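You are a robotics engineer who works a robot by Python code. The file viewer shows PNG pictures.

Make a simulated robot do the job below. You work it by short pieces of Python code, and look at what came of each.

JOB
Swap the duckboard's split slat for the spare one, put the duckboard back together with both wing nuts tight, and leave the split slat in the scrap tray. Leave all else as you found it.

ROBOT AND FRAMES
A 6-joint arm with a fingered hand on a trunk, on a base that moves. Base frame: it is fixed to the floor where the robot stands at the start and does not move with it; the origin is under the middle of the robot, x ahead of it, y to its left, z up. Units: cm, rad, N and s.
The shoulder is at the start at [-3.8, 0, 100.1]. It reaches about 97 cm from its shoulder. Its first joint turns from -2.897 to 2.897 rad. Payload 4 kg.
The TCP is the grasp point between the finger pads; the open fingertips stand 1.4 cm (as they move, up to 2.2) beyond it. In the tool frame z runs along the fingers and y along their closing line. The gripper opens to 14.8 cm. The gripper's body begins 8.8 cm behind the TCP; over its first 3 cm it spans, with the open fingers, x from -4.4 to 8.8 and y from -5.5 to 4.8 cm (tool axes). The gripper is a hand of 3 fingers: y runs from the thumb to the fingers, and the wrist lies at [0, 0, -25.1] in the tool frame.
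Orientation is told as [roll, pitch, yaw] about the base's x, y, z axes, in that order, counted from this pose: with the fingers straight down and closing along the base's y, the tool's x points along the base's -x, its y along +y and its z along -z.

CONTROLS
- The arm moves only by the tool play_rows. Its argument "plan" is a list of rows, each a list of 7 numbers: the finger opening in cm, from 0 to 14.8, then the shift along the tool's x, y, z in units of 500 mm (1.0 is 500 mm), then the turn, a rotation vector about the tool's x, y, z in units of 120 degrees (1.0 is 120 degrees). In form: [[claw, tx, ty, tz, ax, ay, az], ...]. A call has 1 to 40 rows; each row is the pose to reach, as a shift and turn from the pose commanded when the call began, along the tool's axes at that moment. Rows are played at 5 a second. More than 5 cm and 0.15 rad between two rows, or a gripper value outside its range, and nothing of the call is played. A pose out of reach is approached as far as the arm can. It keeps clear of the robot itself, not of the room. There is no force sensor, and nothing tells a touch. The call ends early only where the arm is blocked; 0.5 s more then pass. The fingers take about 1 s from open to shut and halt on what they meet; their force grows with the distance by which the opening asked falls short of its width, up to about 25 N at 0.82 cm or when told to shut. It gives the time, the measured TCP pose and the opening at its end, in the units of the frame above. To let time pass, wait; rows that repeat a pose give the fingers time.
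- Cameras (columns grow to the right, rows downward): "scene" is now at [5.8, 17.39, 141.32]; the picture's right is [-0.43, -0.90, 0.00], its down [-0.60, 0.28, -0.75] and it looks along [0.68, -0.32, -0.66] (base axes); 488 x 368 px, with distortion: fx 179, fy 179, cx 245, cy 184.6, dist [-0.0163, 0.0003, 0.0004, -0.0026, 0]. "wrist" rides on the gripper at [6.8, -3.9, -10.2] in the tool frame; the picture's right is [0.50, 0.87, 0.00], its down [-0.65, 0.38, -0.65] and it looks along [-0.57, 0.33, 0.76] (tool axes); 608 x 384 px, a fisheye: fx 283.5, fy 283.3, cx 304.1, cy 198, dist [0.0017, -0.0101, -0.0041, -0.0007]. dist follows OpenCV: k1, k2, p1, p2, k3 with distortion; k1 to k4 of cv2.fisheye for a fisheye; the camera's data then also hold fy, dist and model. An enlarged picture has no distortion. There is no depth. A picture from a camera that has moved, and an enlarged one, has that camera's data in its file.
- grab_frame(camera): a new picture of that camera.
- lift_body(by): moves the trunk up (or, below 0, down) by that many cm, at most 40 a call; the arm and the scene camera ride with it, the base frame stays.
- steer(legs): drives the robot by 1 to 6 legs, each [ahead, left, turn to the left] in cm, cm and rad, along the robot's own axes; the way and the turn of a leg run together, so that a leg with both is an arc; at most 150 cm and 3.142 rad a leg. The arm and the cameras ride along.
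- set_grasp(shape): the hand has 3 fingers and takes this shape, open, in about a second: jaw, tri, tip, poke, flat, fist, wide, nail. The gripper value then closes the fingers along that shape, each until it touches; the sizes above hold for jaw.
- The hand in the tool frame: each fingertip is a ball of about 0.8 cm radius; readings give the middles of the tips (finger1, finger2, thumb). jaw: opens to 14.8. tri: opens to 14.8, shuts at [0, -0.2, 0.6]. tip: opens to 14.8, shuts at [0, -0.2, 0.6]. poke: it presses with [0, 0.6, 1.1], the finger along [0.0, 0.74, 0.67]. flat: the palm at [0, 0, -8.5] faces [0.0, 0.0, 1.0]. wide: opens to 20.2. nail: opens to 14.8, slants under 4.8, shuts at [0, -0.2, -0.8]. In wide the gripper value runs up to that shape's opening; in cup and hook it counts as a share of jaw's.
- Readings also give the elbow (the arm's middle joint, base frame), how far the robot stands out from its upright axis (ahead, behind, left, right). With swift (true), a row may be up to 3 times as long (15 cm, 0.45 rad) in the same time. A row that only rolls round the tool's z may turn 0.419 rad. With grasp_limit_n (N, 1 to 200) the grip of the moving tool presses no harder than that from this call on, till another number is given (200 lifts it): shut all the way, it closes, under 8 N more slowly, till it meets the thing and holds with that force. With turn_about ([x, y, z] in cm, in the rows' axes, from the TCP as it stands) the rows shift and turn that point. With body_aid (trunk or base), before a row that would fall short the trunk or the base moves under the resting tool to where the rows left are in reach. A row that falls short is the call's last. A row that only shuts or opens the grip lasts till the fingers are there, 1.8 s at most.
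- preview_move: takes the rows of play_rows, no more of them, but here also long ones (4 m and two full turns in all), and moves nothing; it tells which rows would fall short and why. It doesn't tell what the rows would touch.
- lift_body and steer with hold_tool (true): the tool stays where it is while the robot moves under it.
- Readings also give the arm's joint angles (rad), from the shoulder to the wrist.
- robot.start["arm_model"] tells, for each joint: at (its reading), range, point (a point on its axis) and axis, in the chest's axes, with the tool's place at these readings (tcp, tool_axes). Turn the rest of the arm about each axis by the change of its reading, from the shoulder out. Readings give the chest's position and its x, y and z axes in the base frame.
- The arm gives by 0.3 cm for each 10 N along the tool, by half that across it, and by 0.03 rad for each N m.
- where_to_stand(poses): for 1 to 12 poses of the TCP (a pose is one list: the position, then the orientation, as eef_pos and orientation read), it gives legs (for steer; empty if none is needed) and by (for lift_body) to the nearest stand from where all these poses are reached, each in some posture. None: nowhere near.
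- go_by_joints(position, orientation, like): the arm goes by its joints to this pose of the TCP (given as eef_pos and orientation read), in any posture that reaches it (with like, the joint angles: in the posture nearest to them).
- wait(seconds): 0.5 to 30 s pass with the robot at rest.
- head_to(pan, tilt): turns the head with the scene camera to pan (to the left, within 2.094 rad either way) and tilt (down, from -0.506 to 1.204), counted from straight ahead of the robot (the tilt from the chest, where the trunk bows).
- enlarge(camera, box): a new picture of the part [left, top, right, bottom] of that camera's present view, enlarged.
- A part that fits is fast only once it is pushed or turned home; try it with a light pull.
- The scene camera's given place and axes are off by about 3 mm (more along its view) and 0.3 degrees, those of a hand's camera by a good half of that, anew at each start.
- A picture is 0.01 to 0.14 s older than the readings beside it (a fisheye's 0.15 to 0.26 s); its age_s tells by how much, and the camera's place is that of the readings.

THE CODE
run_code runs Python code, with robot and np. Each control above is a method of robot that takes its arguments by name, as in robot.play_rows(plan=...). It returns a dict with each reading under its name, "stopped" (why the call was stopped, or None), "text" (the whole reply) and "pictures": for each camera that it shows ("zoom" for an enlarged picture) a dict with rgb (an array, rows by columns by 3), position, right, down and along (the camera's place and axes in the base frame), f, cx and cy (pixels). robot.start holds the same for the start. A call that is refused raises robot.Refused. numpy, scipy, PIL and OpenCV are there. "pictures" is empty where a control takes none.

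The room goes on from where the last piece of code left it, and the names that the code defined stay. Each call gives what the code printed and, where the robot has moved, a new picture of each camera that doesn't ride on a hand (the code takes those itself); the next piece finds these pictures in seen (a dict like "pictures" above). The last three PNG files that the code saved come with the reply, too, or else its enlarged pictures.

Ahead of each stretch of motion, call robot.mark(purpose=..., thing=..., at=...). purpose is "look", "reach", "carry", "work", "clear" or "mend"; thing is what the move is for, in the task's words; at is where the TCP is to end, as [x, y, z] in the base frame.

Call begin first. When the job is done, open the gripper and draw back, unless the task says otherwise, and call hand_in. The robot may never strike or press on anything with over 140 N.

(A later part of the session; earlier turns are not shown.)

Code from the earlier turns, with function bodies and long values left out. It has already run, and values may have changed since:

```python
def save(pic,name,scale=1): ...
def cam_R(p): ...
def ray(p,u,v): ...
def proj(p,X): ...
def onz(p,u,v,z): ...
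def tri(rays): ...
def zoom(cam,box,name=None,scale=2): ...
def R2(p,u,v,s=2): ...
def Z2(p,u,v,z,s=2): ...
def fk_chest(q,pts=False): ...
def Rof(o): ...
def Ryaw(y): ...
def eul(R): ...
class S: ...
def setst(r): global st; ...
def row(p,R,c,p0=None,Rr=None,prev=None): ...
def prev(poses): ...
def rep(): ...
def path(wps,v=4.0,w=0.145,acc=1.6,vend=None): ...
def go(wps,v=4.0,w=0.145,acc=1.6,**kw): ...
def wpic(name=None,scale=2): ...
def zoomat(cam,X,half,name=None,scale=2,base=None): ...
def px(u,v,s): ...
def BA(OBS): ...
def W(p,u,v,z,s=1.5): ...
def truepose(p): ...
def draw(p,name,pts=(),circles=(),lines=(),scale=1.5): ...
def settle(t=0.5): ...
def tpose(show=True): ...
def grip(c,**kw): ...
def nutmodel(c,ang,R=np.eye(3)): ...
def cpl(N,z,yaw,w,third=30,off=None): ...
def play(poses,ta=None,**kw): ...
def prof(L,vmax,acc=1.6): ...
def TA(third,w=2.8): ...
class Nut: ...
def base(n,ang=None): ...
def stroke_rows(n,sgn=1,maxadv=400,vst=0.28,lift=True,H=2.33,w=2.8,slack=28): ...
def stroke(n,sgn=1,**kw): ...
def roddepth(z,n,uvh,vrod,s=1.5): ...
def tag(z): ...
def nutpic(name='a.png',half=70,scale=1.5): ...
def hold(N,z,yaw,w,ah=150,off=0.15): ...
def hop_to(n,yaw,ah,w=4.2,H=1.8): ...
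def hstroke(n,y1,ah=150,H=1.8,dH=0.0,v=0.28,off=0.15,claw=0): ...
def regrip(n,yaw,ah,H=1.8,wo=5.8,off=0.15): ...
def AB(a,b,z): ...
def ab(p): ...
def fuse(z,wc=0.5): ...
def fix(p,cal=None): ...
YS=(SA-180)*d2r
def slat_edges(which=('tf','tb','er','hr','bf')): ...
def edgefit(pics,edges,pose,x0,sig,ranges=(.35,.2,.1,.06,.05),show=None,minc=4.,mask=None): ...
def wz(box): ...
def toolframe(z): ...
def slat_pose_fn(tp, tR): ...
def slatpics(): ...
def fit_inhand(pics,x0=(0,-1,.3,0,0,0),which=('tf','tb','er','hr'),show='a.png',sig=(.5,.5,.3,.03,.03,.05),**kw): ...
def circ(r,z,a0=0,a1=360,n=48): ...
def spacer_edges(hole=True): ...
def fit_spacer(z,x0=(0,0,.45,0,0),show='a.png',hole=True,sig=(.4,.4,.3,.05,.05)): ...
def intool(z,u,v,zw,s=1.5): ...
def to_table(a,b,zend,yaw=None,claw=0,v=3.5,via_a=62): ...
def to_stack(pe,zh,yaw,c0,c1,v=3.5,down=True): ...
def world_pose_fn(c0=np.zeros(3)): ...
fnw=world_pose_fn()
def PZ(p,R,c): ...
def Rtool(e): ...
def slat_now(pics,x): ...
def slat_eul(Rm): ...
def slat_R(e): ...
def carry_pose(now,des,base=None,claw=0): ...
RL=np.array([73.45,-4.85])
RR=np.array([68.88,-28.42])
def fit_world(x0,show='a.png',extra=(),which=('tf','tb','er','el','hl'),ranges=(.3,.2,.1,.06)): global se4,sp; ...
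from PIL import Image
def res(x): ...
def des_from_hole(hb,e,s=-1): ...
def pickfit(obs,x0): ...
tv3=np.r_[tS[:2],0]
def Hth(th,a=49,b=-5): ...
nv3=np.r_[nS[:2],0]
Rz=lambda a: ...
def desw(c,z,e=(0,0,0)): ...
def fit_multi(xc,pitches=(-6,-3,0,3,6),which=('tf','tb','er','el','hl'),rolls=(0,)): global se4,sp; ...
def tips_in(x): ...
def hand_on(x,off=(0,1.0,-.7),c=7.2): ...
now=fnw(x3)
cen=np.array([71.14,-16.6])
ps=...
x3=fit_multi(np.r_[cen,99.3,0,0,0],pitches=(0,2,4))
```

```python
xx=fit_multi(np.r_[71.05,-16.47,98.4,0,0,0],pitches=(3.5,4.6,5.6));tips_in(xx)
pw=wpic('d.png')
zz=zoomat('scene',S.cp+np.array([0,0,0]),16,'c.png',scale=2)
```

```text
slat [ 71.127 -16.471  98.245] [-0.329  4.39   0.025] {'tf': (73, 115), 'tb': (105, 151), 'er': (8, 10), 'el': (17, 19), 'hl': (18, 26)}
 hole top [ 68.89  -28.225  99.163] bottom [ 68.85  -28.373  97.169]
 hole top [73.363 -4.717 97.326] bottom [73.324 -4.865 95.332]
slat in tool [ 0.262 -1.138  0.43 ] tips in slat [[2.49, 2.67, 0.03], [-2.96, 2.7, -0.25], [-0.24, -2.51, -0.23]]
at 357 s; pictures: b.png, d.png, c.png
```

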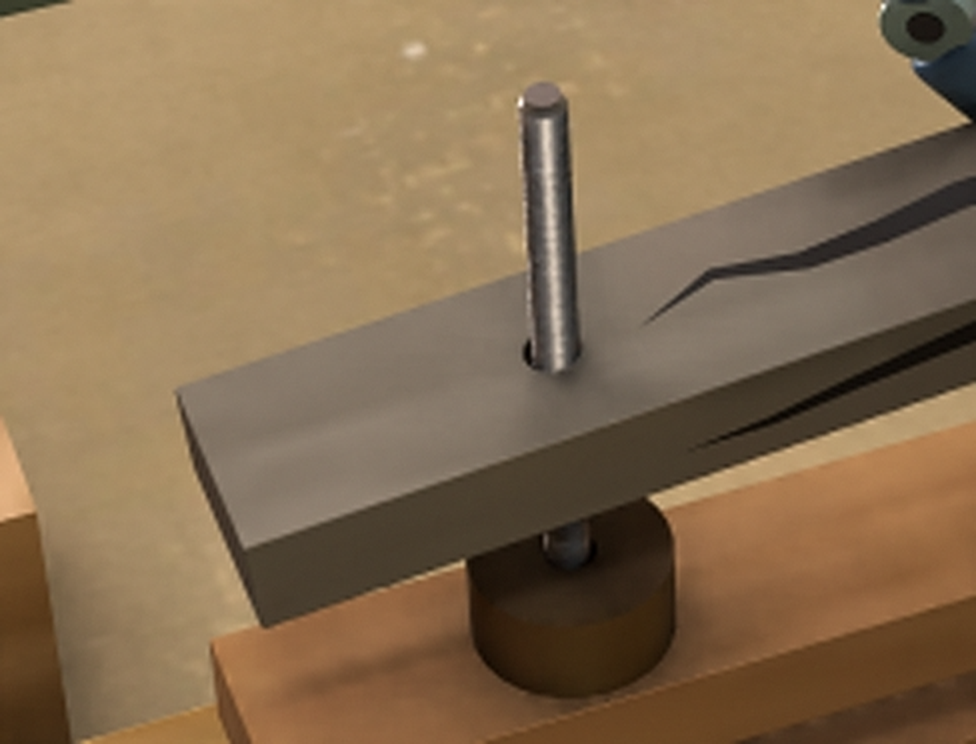

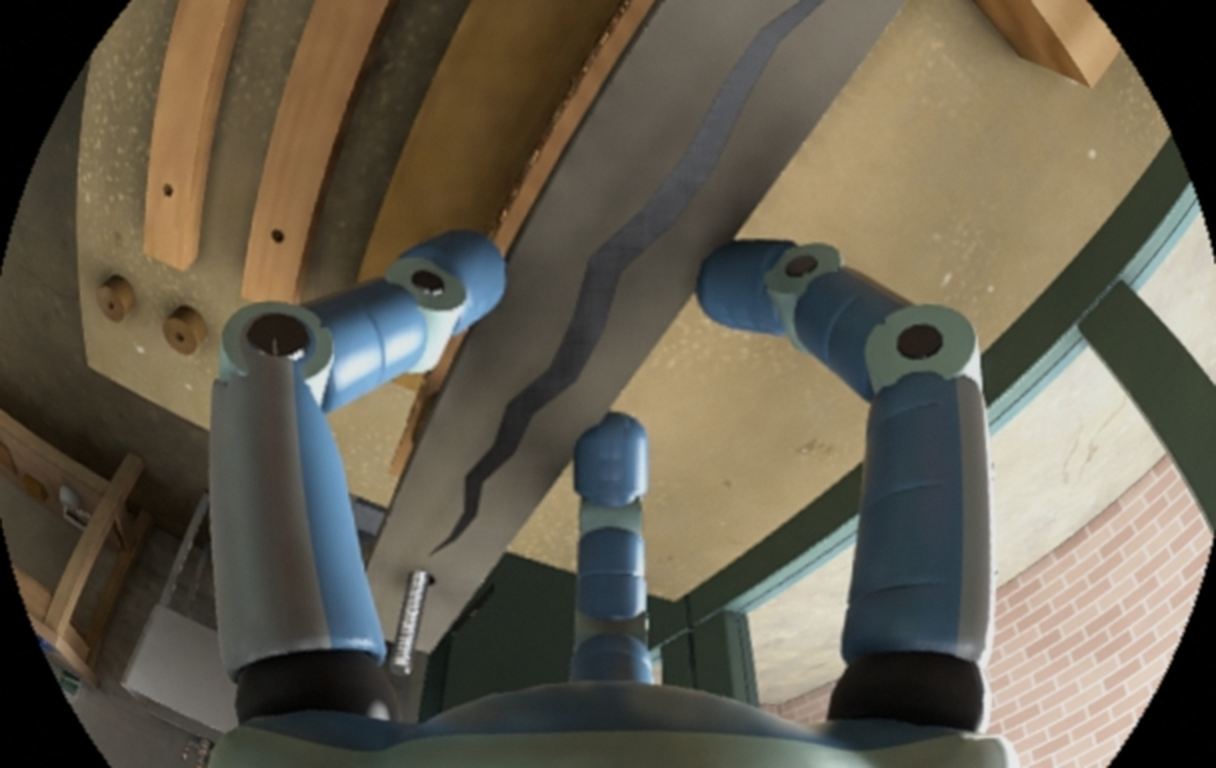

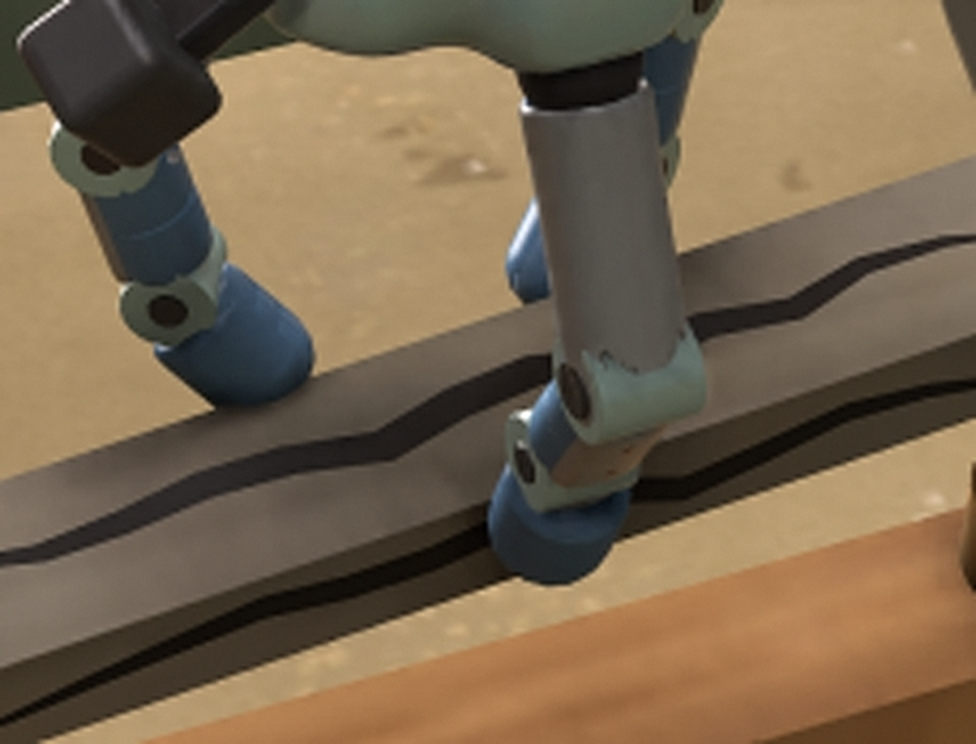

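```python
xg=np.r_[71.11,-16.47,98.28,0,np.radians(4.5),np.radians(.05)]
g=hand_on(xg,(-.02,.95,-.85));print(g)
robot.mark(purpose='mend',thing='split slat',at=[float(v) for v in g[0].round(1)])
mid=((S.cp+g[0])/2,(S.yaw+g[1])/2,7.0,tuple((np.array(g[3])+S.tilt)/2))
ps=[(S.cp,S.yaw,7.0,tuple(S.tilt)),mid,(g[0]+[0,0,.15],g[1],7.0,g[3]),(g[0],g[1],7.0,g[3])]
play(ps,grasp_limit_n=12);rep()
grip(4.6,grasp_limit_n=12)
for i in range(2): settle(.6);rep()
x3=fit_multi(xg,pitches=(0,-1));tips_in(x3)
zz=zoomat('scene',S.cp+np.array([0,0,0]),16,'c.png',scale=2)
```

```text
(array([ 72.027, -16.733,  97.434]), np.float64(-1.7598609812523849), 7.2, (np.float64(-0.07714586875034124), np.float64(0.014746160344817127)))
t=359.0 cmd [ 72.027 -16.733  97.434] yaw -100.8 | err [-0.067 -0.007 -0.154] rot [ 0.002 -0.002 -0.001] | w 7.04 tips [[3.69, 2.08, 0.58], [-3.71, 2.09, 0.48], [0.0, -4.32, 0.55]] q [0.232, 0.833, 0.0, 1.11, -0.059, 1.089, -0.138]
t=360.1 cmd [ 72.027 -16.733  97.434] yaw -100.8 | err [-0.027  0.003 -0.174] rot [ 0.002 -0.002 -0.001] | w 4.95 tips [[2.1, 1.6, 0.37], [-2.01, 1.59, 0.44], [0.01, -3.41, 0.64]] q [0.232, 0.833, 0.0, 1.11, -0.059, 1.089, -0.138]
t=360.7 cmd [ 72.027 -16.733  97.434] yaw -100.8 | err [-0.037  0.013 -0.124] rot [ 0.002 -0.002 -0.001] | w 4.9 tips [[2.17, 1.58, 0.36], [-2.15, 1.5, 0.44], [-0.06, -3.63, 0.68]] q [0.232, 0.831, 0.0, 1.11, -0.059, 1.089, -0.138]
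t=361.3 cmd [ 72.027 -16.733  97.434] yaw -100.8 | err [-0.037  0.013 -0.114] rot [ 0.002 -0.002 -0.001] | w 4.9 tips [[2.2, 1.52, 0.44], [-2.15, 1.5, 0.44], [-0.06, -3.63, 0.68]] q [0.232, 0.831, 0.0, 1.11, -0.059, 1.089, -0.138]
slat [ 70.861 -16.395  98.345] [0.29  4.315 0.098] {'tf': (89, 109), 'tb': (143, 143), 'er': (2, 9), 'el': (16, 19), 'hl': (21, 27)}
 hole top [ 68.609 -28.147  99.248] bottom [ 68.59  -28.296  97.254]
 hole top [73.113 -4.642 97.443] bottom [73.094 -4.792 95.448]
slat in tool [ 0.092 -1.173 -0.934] tips in slat [[2.11, 2.69, -1.38], [-2.24, 2.67, -1.38], [-0.16, -2.46, -1.61]]
at 361 s; pictures: scene, b.png, c.png
```

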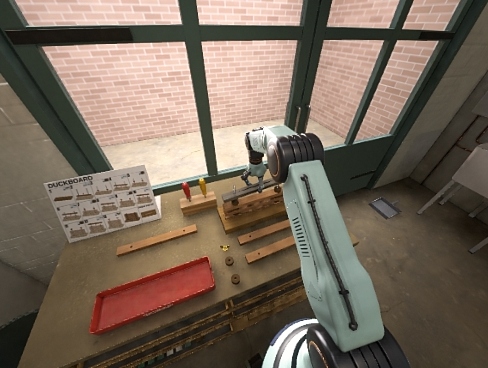

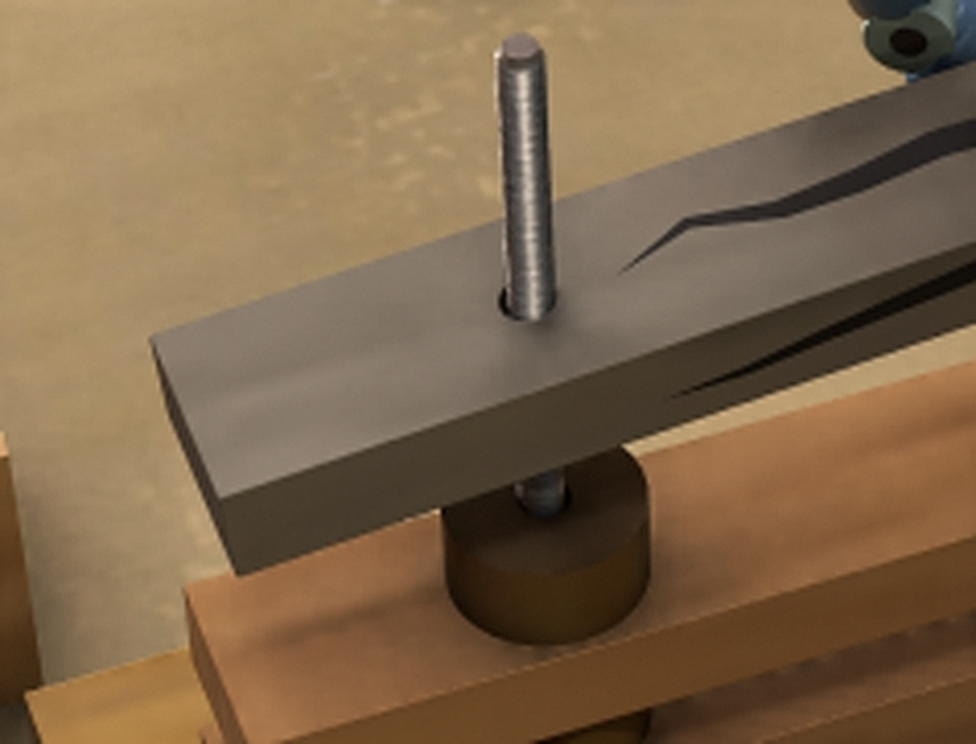

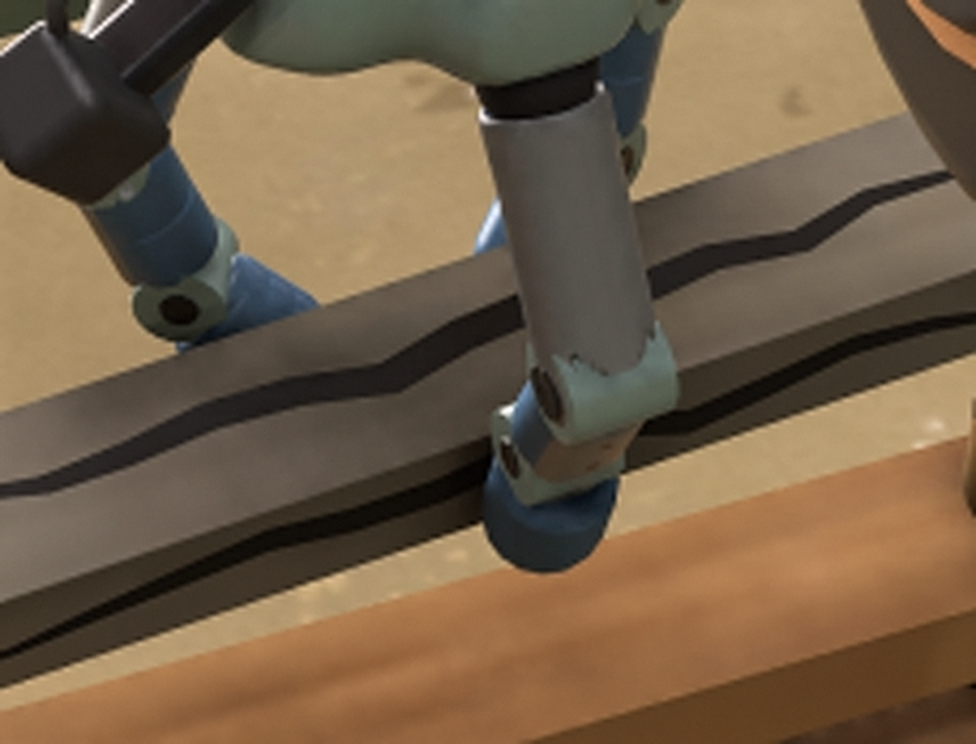

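```python
robot.mark(purpose='mend',thing='split slat',at=[72.3,-16.8,97.3])
now=fnw(x3)
ps=[carry_pose(now,desw(c,z,e),claw=4.6) for c,z,e in (((71.03,-16.46),98.3,(0.2,3.0,0)),((71.12,-16.52),98.22,(0,1.4,0)),((71.13,-16.57),98.17,(0,0,0)),((71.13,-16.58),98.15,(0,-.4,0)))]
play(ps);rep();settle()
x3=fit_multi(np.r_[71.13,-16.55,98.2,0,0,0],pitches=(0,2,4.3));tips_in(x3)
```

```text
t=362.6 cmd [ 72.306 -16.842  97.227] yaw -100.7 | err [-0.036  0.102 -0.097] rot [-0.004 -0.004  0.005] | w 5.07 tips [[2.32, 1.56, 0.36], [-2.15, 1.5, 0.44], [-0.06, -3.63, 0.68]] q [0.262, 0.853, 0.0, 1.068, 0.028, 1.124, -0.211]
slat [ 71.232 -16.512  98.123] [-0.202  4.081 -0.188] {'tf': (83, 115), 'tb': (97, 124), 'er': (4, 6), 'el': (17, 19), 'hl': (24, 27)}
 hole top [ 69.038 -28.278  98.977] bottom [ 69.005 -28.417  96.982]
 hole top [73.426 -4.745 97.269] bottom [73.393 -4.884 95.274]
slat in tool [ 0.238 -1.19  -0.72 ] tips in slat [[2.1, 2.68, -1.09], [-2.38, 2.61, -1.3], [-0.2, -2.44, -1.43]]
at 363 s; pictures: scene, b.png
```

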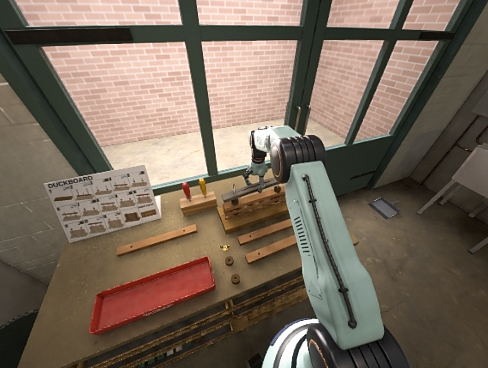

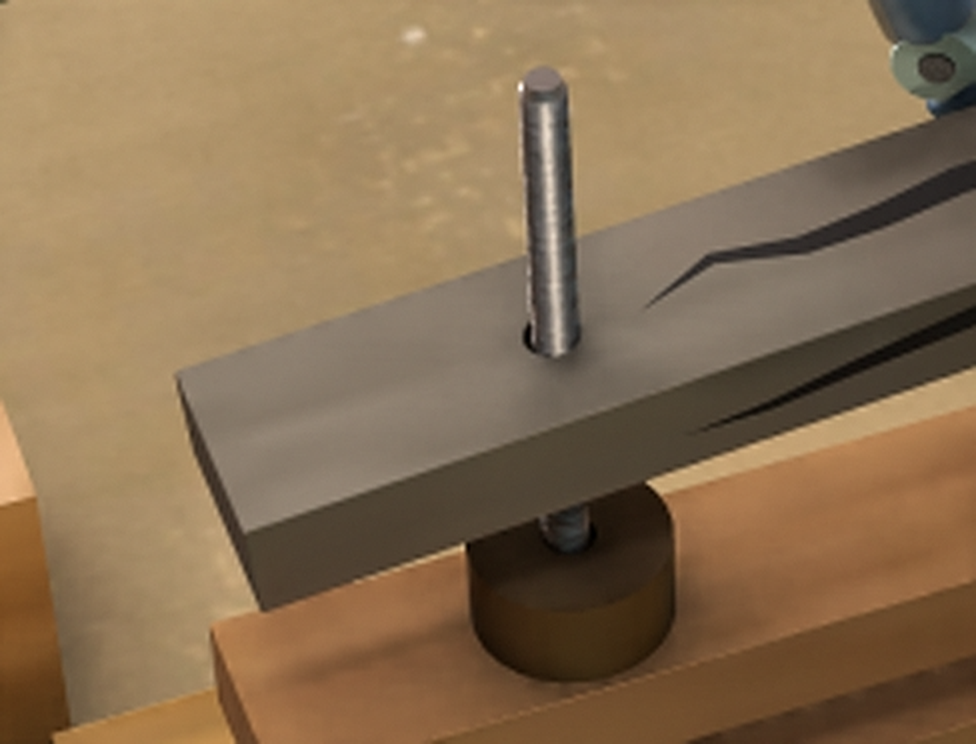

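```python
def rodview():
    zr=wz([165,255,255,375]);save(zr,'c.png',1.3);return zr
zr0=wz([165,255,255,375])
p00=S.cp.copy();tl=tuple(S.tilt)
play([(p00-nv3*.08*f-tv3*.04*f+[0,0,-.6*f],S.yaw,4.6,tl) for f in (.3,.7,1)]);rep();settle()
x3=fit_multi(np.r_[71.14,-16.55,97.6,0,0,0],pitches=(0,1.5,3,4.3));tips_in(x3)
zr1=wz([165,255,255,375])
Image.fromarray(np.concatenate([zr0['rgb'],zr1['rgb']],1).astype(np.uint8)).save('c.png')
```

```text
t=364.0 cmd [ 72.22  -16.866  96.627] yaw -100.7 | err [0.07  0.036 0.493] rot [-0.003 -0.007  0.005] | w 5.02 tips [[2.19, 1.47, 0.38], [-2.23, 1.41, 0.42], [-0.06, -3.63, 0.68]] q [0.262, 0.857, 0.0, 1.068, 0.031, 1.121, -0.215]
slat [ 71.046 -16.484  98.241] [-0.489  4.568  0.488] {'tf': (106, 107), 'tb': (100, 132), 'er': (0, 0), 'el': (17, 19), 'hl': (20, 26)}
 hole top [ 68.715 -28.216  99.197] bottom [ 68.667 -28.369  97.203]
 hole top [73.378 -4.751 97.285] bottom [73.33  -4.904 95.292]
slat in tool [ 0.311 -1.308 -1.046] tips in slat [[2.02, 2.77, -1.24], [-2.38, 2.77, -1.64], [-0.26, -2.3, -1.77]]
at 365 s; pictures: scene, b.png, c.png
```

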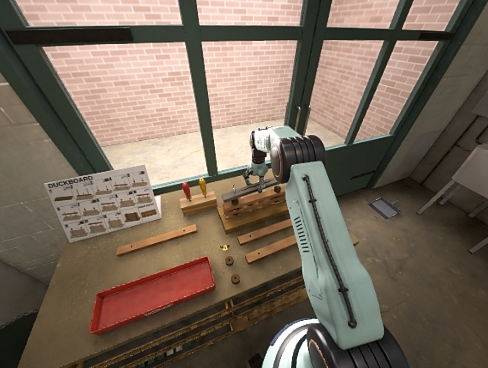

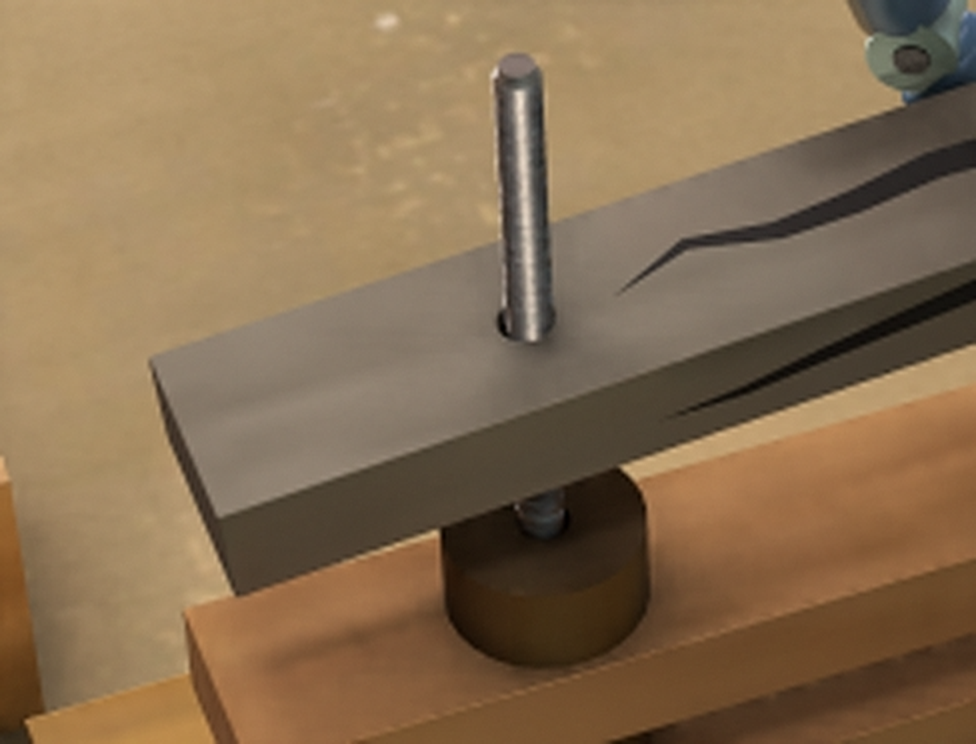

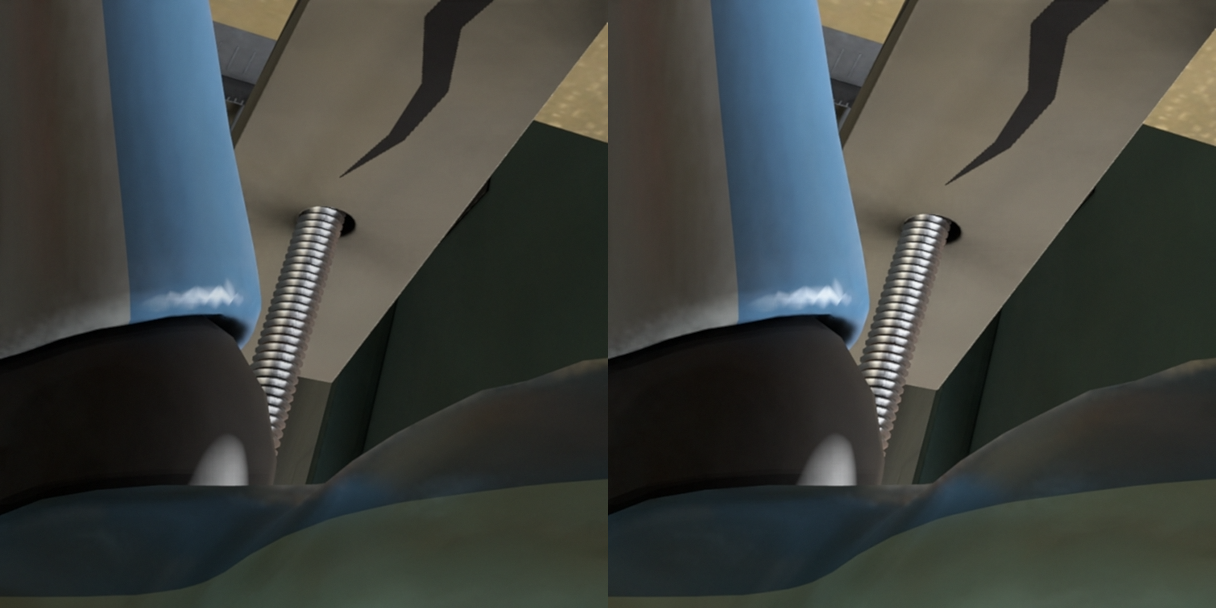

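```python
xg=np.r_[71.11,-16.48,98.26,0,np.radians(4.5),np.radians(.05)]
g=hand_on(xg,(-7,1.12,-.75));print(g)
robot.mark(purpose='mend',thing='split slat',at=[float(v) for v in g[0].round(1)])
tl=tuple(S.tilt)
play([(p00+[0,0,.05],S.yaw,4.6,tl),(p00+[0,0,.1],S.yaw,7.0,tl),(p00+[0,0,.1],S.yaw,7.0,tl)],grasp_limit_n=12)
play(path([(g[0],g[1],7.0,g[3])],v=2.2,acc=1.5));rep()
grip(4.6,grasp_limit_n=12)
now=fnw(xg);hl=now[0]+now[1]@[12,0,-1]
def about_left(e,dz=0):
    Rm=fnw(np.r_[0,0,0,0,np.radians(e),np.radians(.05)])[1];return (hl+[0,0,dz]-Rm@np.array([12,0,-1.]),Rm)
ps=[carry_pose(now,about_left(e),claw=4.6) for e in (3.6,2.4,1.2,.3,0)]
play(ps);rep();settle()
x3=fit_multi(np.r_[71.14,-16.55,97.4,0,0,0],pitches=(0,1.5,3,4.3));tips_in(x3)
pw=wpic('d.png')
```

```text
(array([ 70.892, -23.602,  98.062]), np.float64(-1.7598609812523849), 7.2, (np.float64(-0.07714586875034124), np.float64(0.014746160344817127)))
t=367.1 cmd [ 70.892 -23.602  98.062] yaw -100.8 | err [-0.082  0.002 -0.172] rot [ 0.    -0.006  0.005] | w 7.02 tips [[3.71, 2.18, 0.59], [-3.68, 2.19, 0.6], [-0.01, -4.32, 0.58]] q [0.337, 0.881, 0.0, 1.002, -0.044, 1.14, -0.255]
t=368.2 cmd [ 70.892 -23.602  98.062] yaw -100.8 | err [-0.092  0.022 -0.192] rot [ 0.    -0.007  0.002] | w 5.01 tips [[2.11, 1.54, 0.35], [-2.04, 1.61, 0.39], [0.02, -3.52, 0.6]] q [0.337, 0.881, 0.0, 1.004, -0.045, 1.138, -0.253]
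t=370.5 cmd [ 70.877 -23.679  96.572] yaw -100.8 | err [ 0.013  0.089 -0.052] rot [-0.002  0.001 -0.001] | w 4.69 tips [[2.44, 1.59, 0.57], [-2.36, 1.39, 0.47], [-0.04, -3.21, 0.57]] q [0.365, 0.918, 0.0, 0.969, 0.04, 1.161, -0.314]
slat [ 71.323 -16.516  97.291] [-1.123  0.522 -0.126] {'tf': (71, 88), 'tb': (12, 22), 'er': (3, 6), 'el': (17, 18), 'hl': (20, 25)}
 hole top [ 69.11  -28.309  97.401] bottom [ 69.069 -28.32   95.401]
 hole top [73.535 -4.722 97.182] bottom [73.493 -4.732 95.183]
slat in tool [ 7.133 -1.004 -0.809] tips in slat [[-4.86, 2.64, -1.31], [-9.37, 2.44, -1.39], [-7.15, -2.19, -1.49]]
at 371 s; pictures: scene, b.png, d.png
```

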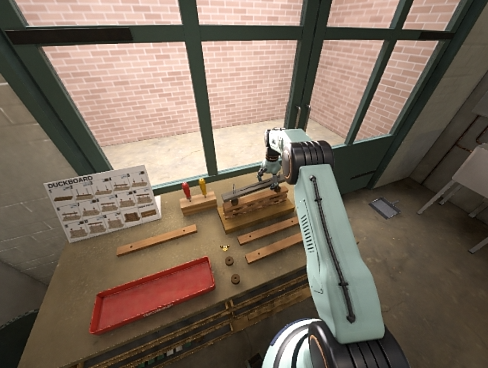

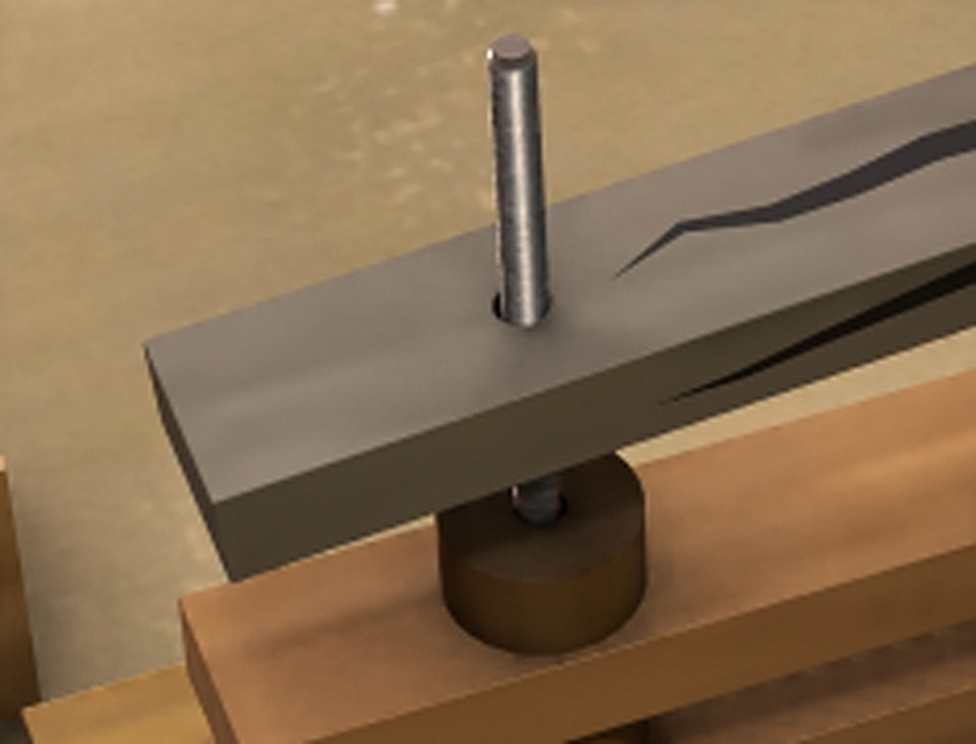

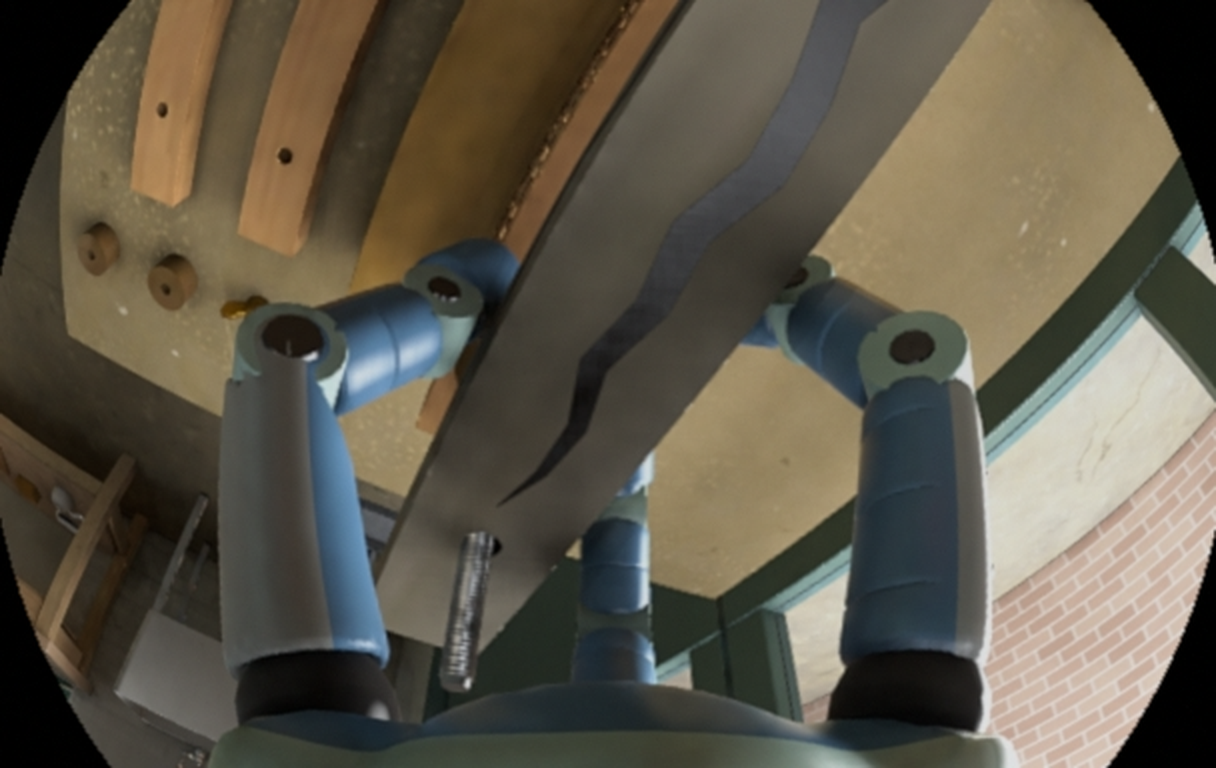

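```python
x3=fit_multi(np.r_[71.2,-16.5,98.26,0,0,0],pitches=(3.5,4.5,5.3));tips_in(x3)
za=zoomat('scene',AB(73.1,-2.8,93),48,'c.png',scale=2)
zr=wz([190,230,300,360]);save(zr,'d.png',1.5)
```

```text
slat [ 71.228 -16.47   98.293] [-0.426  4.129 -0.535] {'tf': (68, 104), 'tb': (68, 90), 'er': (13, 16), 'el': (17, 19), 'hl': (21, 27)}
 hole top [ 69.106 -28.249  99.157] bottom [ 69.065 -28.388  97.162]
 hole top [73.351 -4.691 97.429] bottom [73.311 -4.83  95.434]
slat in tool [ 7.16  -1.105 -1.811] tips in slat [[-4.74, 2.7, -2.65], [-9.23, 2.47, -3.0], [-6.99, -2.15, -2.91]]
at 371 s; pictures: b.png, c.png, d.png
```

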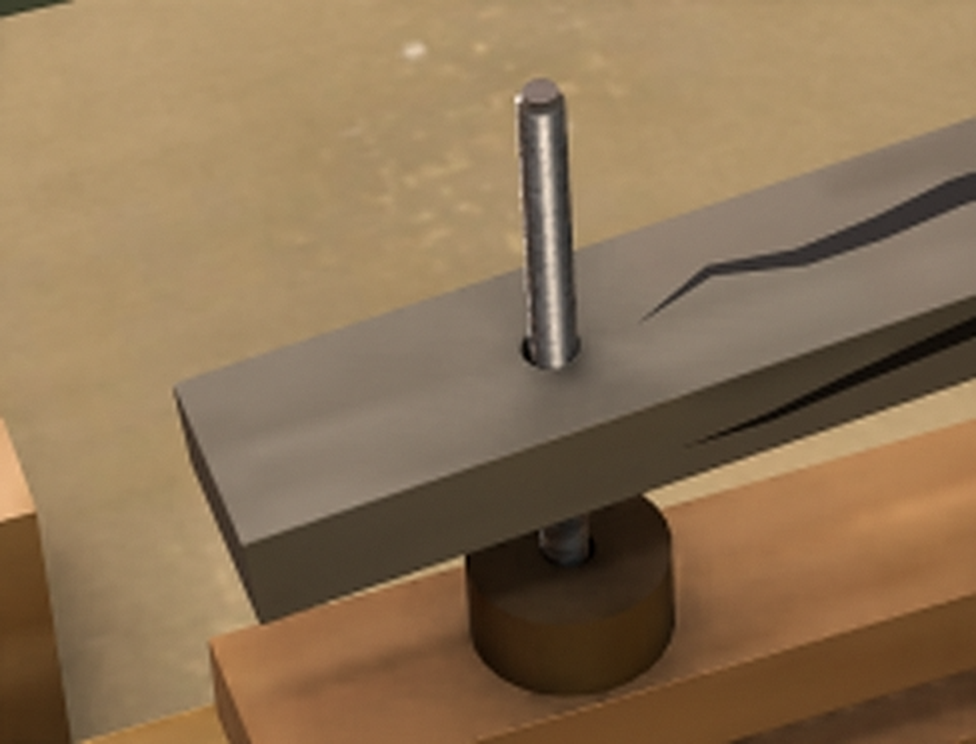

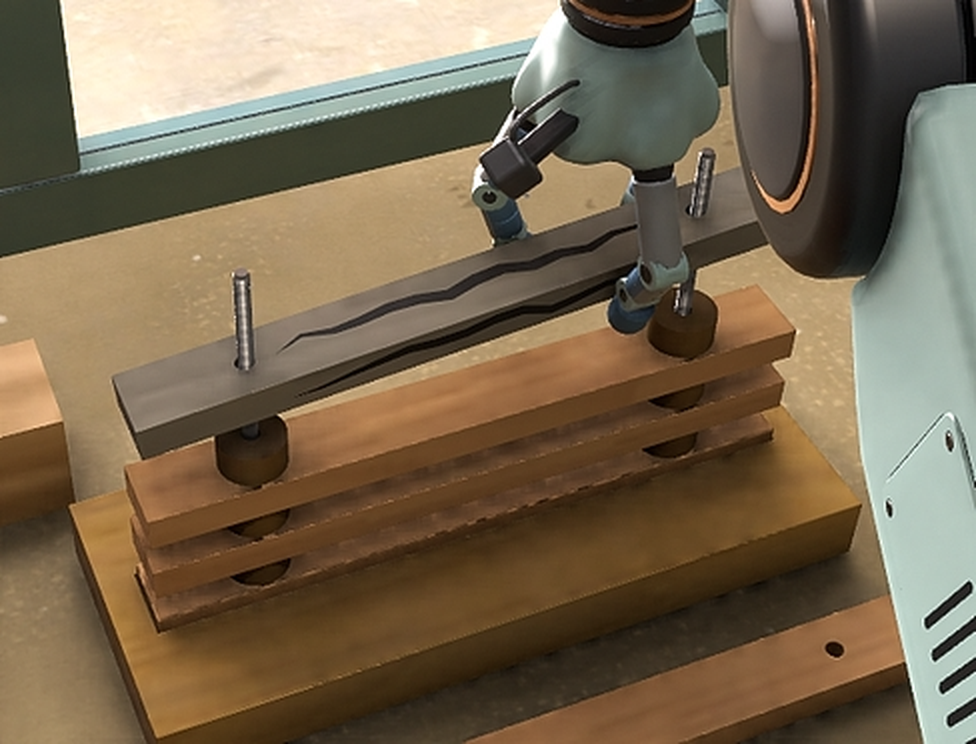

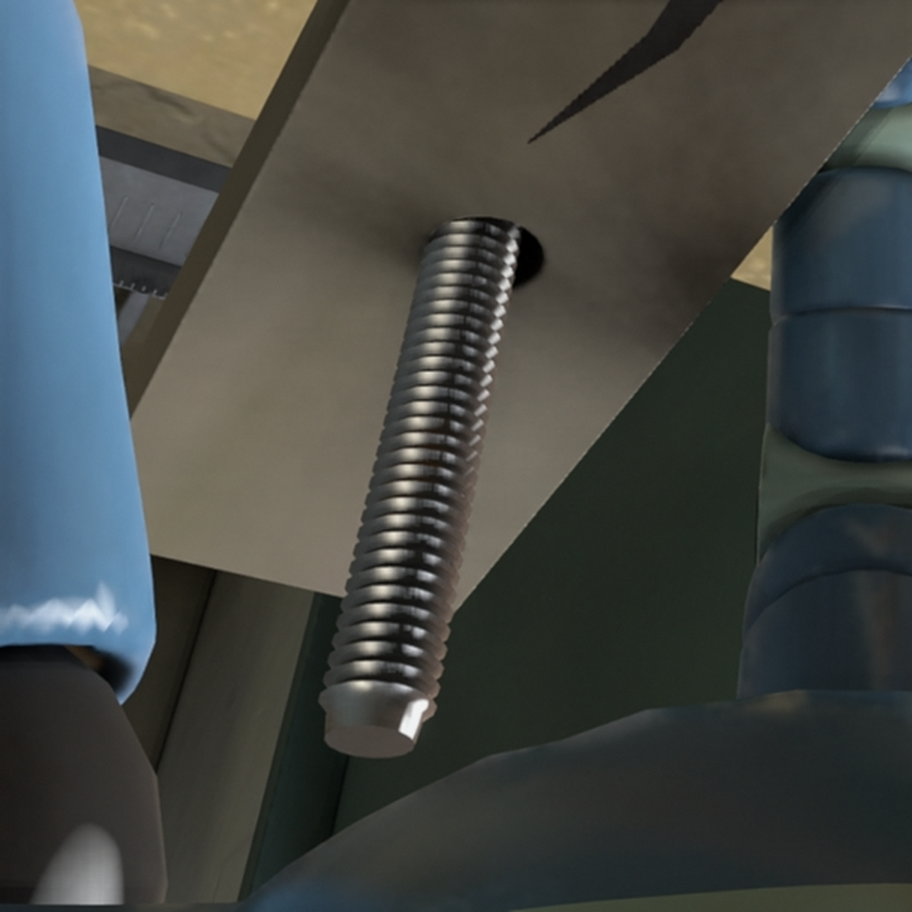

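```python
p0,Rm=fnw(xg);top=p0+Rm@[-8.3,.4,0];print(top)
robot.mark(purpose='mend',thing='split slat',at=[float(v) for v in (top+[0,0,0]).round(1)])
c0=S.cp.copy();tl=tuple(S.tilt)
pt=lambda z:np.r_[top[:2],z]
play([(c0,S.yaw,7.0,tl)],grasp_limit_n=12)
ps=[(c0+[0,0,.8],YS,7.0),(c0+[0,0,2.4],YS,7.0),((c0+pt(0))/2*[1,1,0]+[0,0,100.3],YS,7.0),(pt(101.1),YS,5.0),(pt(101.2),YS,2.5),(pt(101.1),YS,.5),(pt(100.9),YS,.5),(pt(100.5),YS,.5),(pt(100.0),YS,.5),(pt(99.5),YS,.5),(pt(99.2),YS,.5)]
play(ps);rep();settle()
za=zoomat('scene',AB(73.1,-2.8,96),40,'c.png',scale=2)
pw=wpic('d.png')
```

```text
[ 69.952 -24.683  98.911]
t=377.0 cmd [ 69.952 -24.683  99.2  ] yaw -100.8 | err [-0.052 -0.007  0.9  ] rot [-0.006 -0.003  0.   ] | w 0.65 tips [[0.87, 0.48, 0.6], [-0.86, 0.5, 0.55], [-0.03, -0.92, 0.53]] q [0.386, 0.871, 0.0, 0.96, 0.035, 1.215, -0.332]
at 377 s; pictures: scene, c.png, d.png
```

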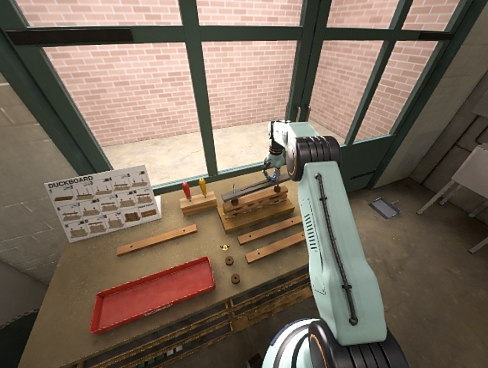

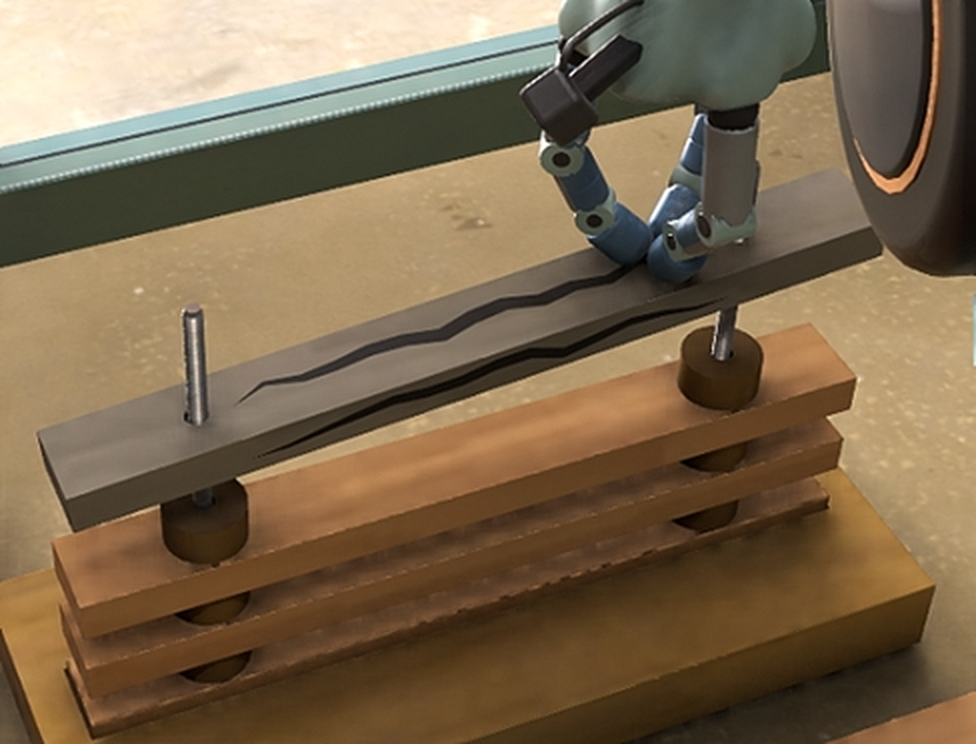

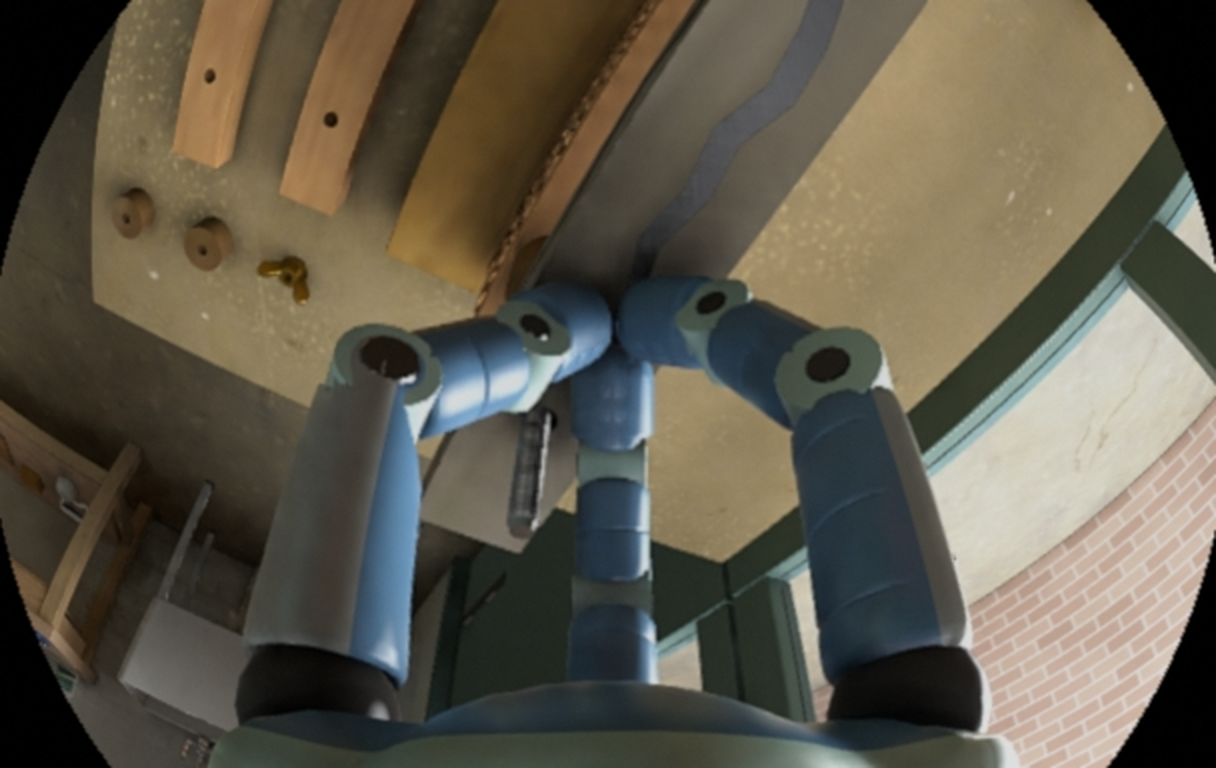

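```python
zl=zoomat('scene',np.r_[RL[:2],96],14,'a.png',scale=2)
zr=zoomat('scene',np.r_[RR[:2],96],14,'c.png',scale=2)
zw=wz([235,175,315,280]);save(zw,'d.png',1.5)
```

```text
at 377 s; pictures: a.png, c.png, d.png
```

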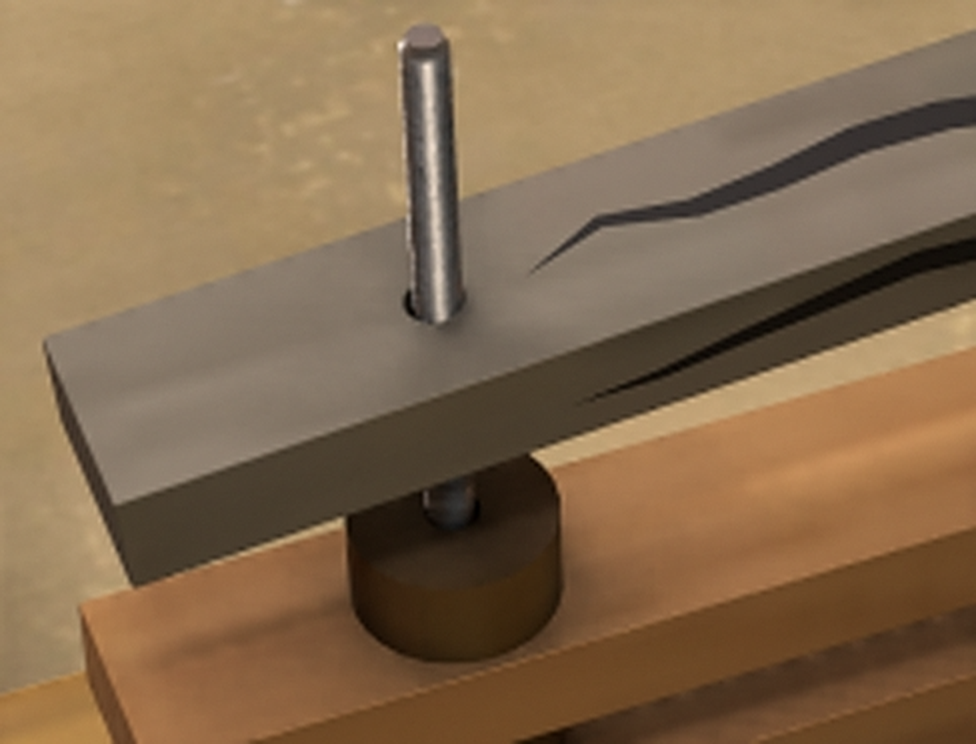

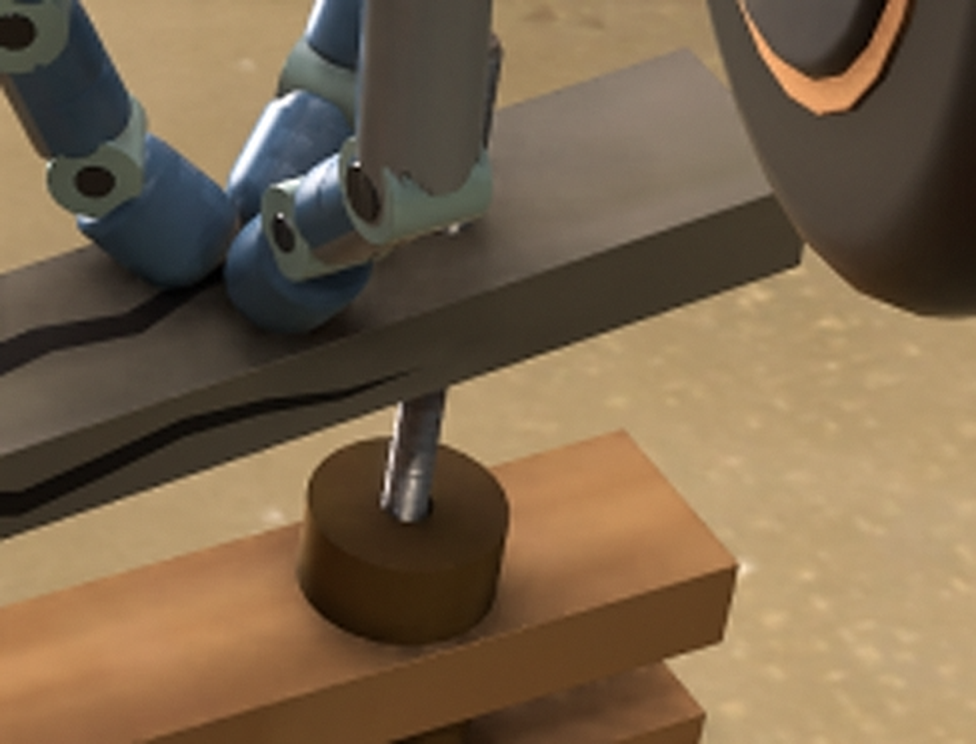

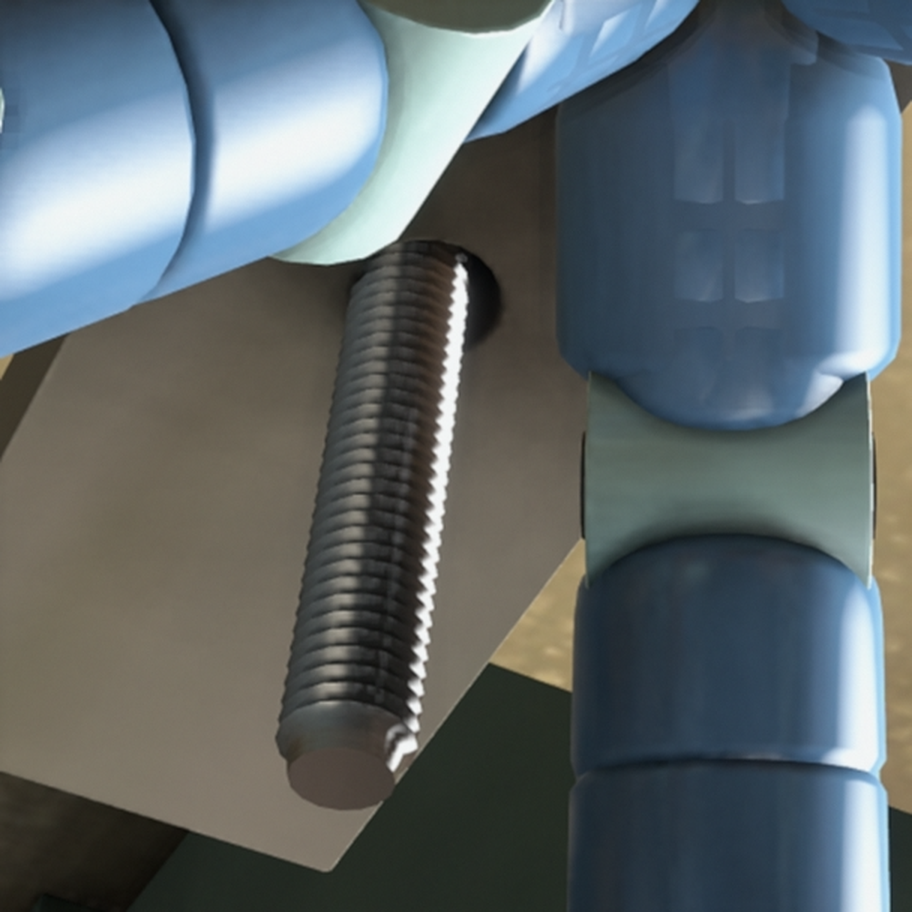

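```python
p0,Rm=fnw(np.r_[71.14,-16.48,98.26,0,0,0])
sl=lambda x,y,z:np.r_[(p0+Rm@[x,y,0])[:2],z]
robot.mark(purpose='mend',thing='split slat',at=[float(v) for v in sl(-10.7,-2.9,100.2).round(1)])
ps=[(sl(-8.3,.4,100.3),YS,.5),(sl(-8.3,.4,101.3),YS,2.5),(sl(-8.5,.4,101.8),YS,6),(sl(-9.2,.3,101.9),YS,9),(sl(-10.2,0,101.9),YS,10),(sl(-10.7,-.9,101.9),YS,10),(sl(-10.7,-2.2,101.8),YS,10),(sl(-10.7,-2.9,101.5),YS,10),(sl(-10.7,-2.9,101.0),YS,10),(sl(-10.7,-2.9,100.5),YS,10),(sl(-10.7,-2.9,100.1),YS,10)]
play(ps);rep();settle()
za=zoomat('scene',AB(73.1,-2.8,96),40,'c.png',scale=2)
pw=wpic('d.png')
```

```text
t=380.0 cmd [ 66.295 -26.451 100.1  ] yaw -100.8 | err [0.005 0.111 0.51 ] rot [-0.017 -0.01   0.001] | w 9.78 tips [[4.98, 2.8, 0.63], [-5.11, 2.8, 0.54], [-0.03, -5.78, 0.54]] q [0.435, 0.78, 0.0, 1.127, 0.035, 1.127, -0.384]
at 380 s; pictures: scene, c.png, d.png
```

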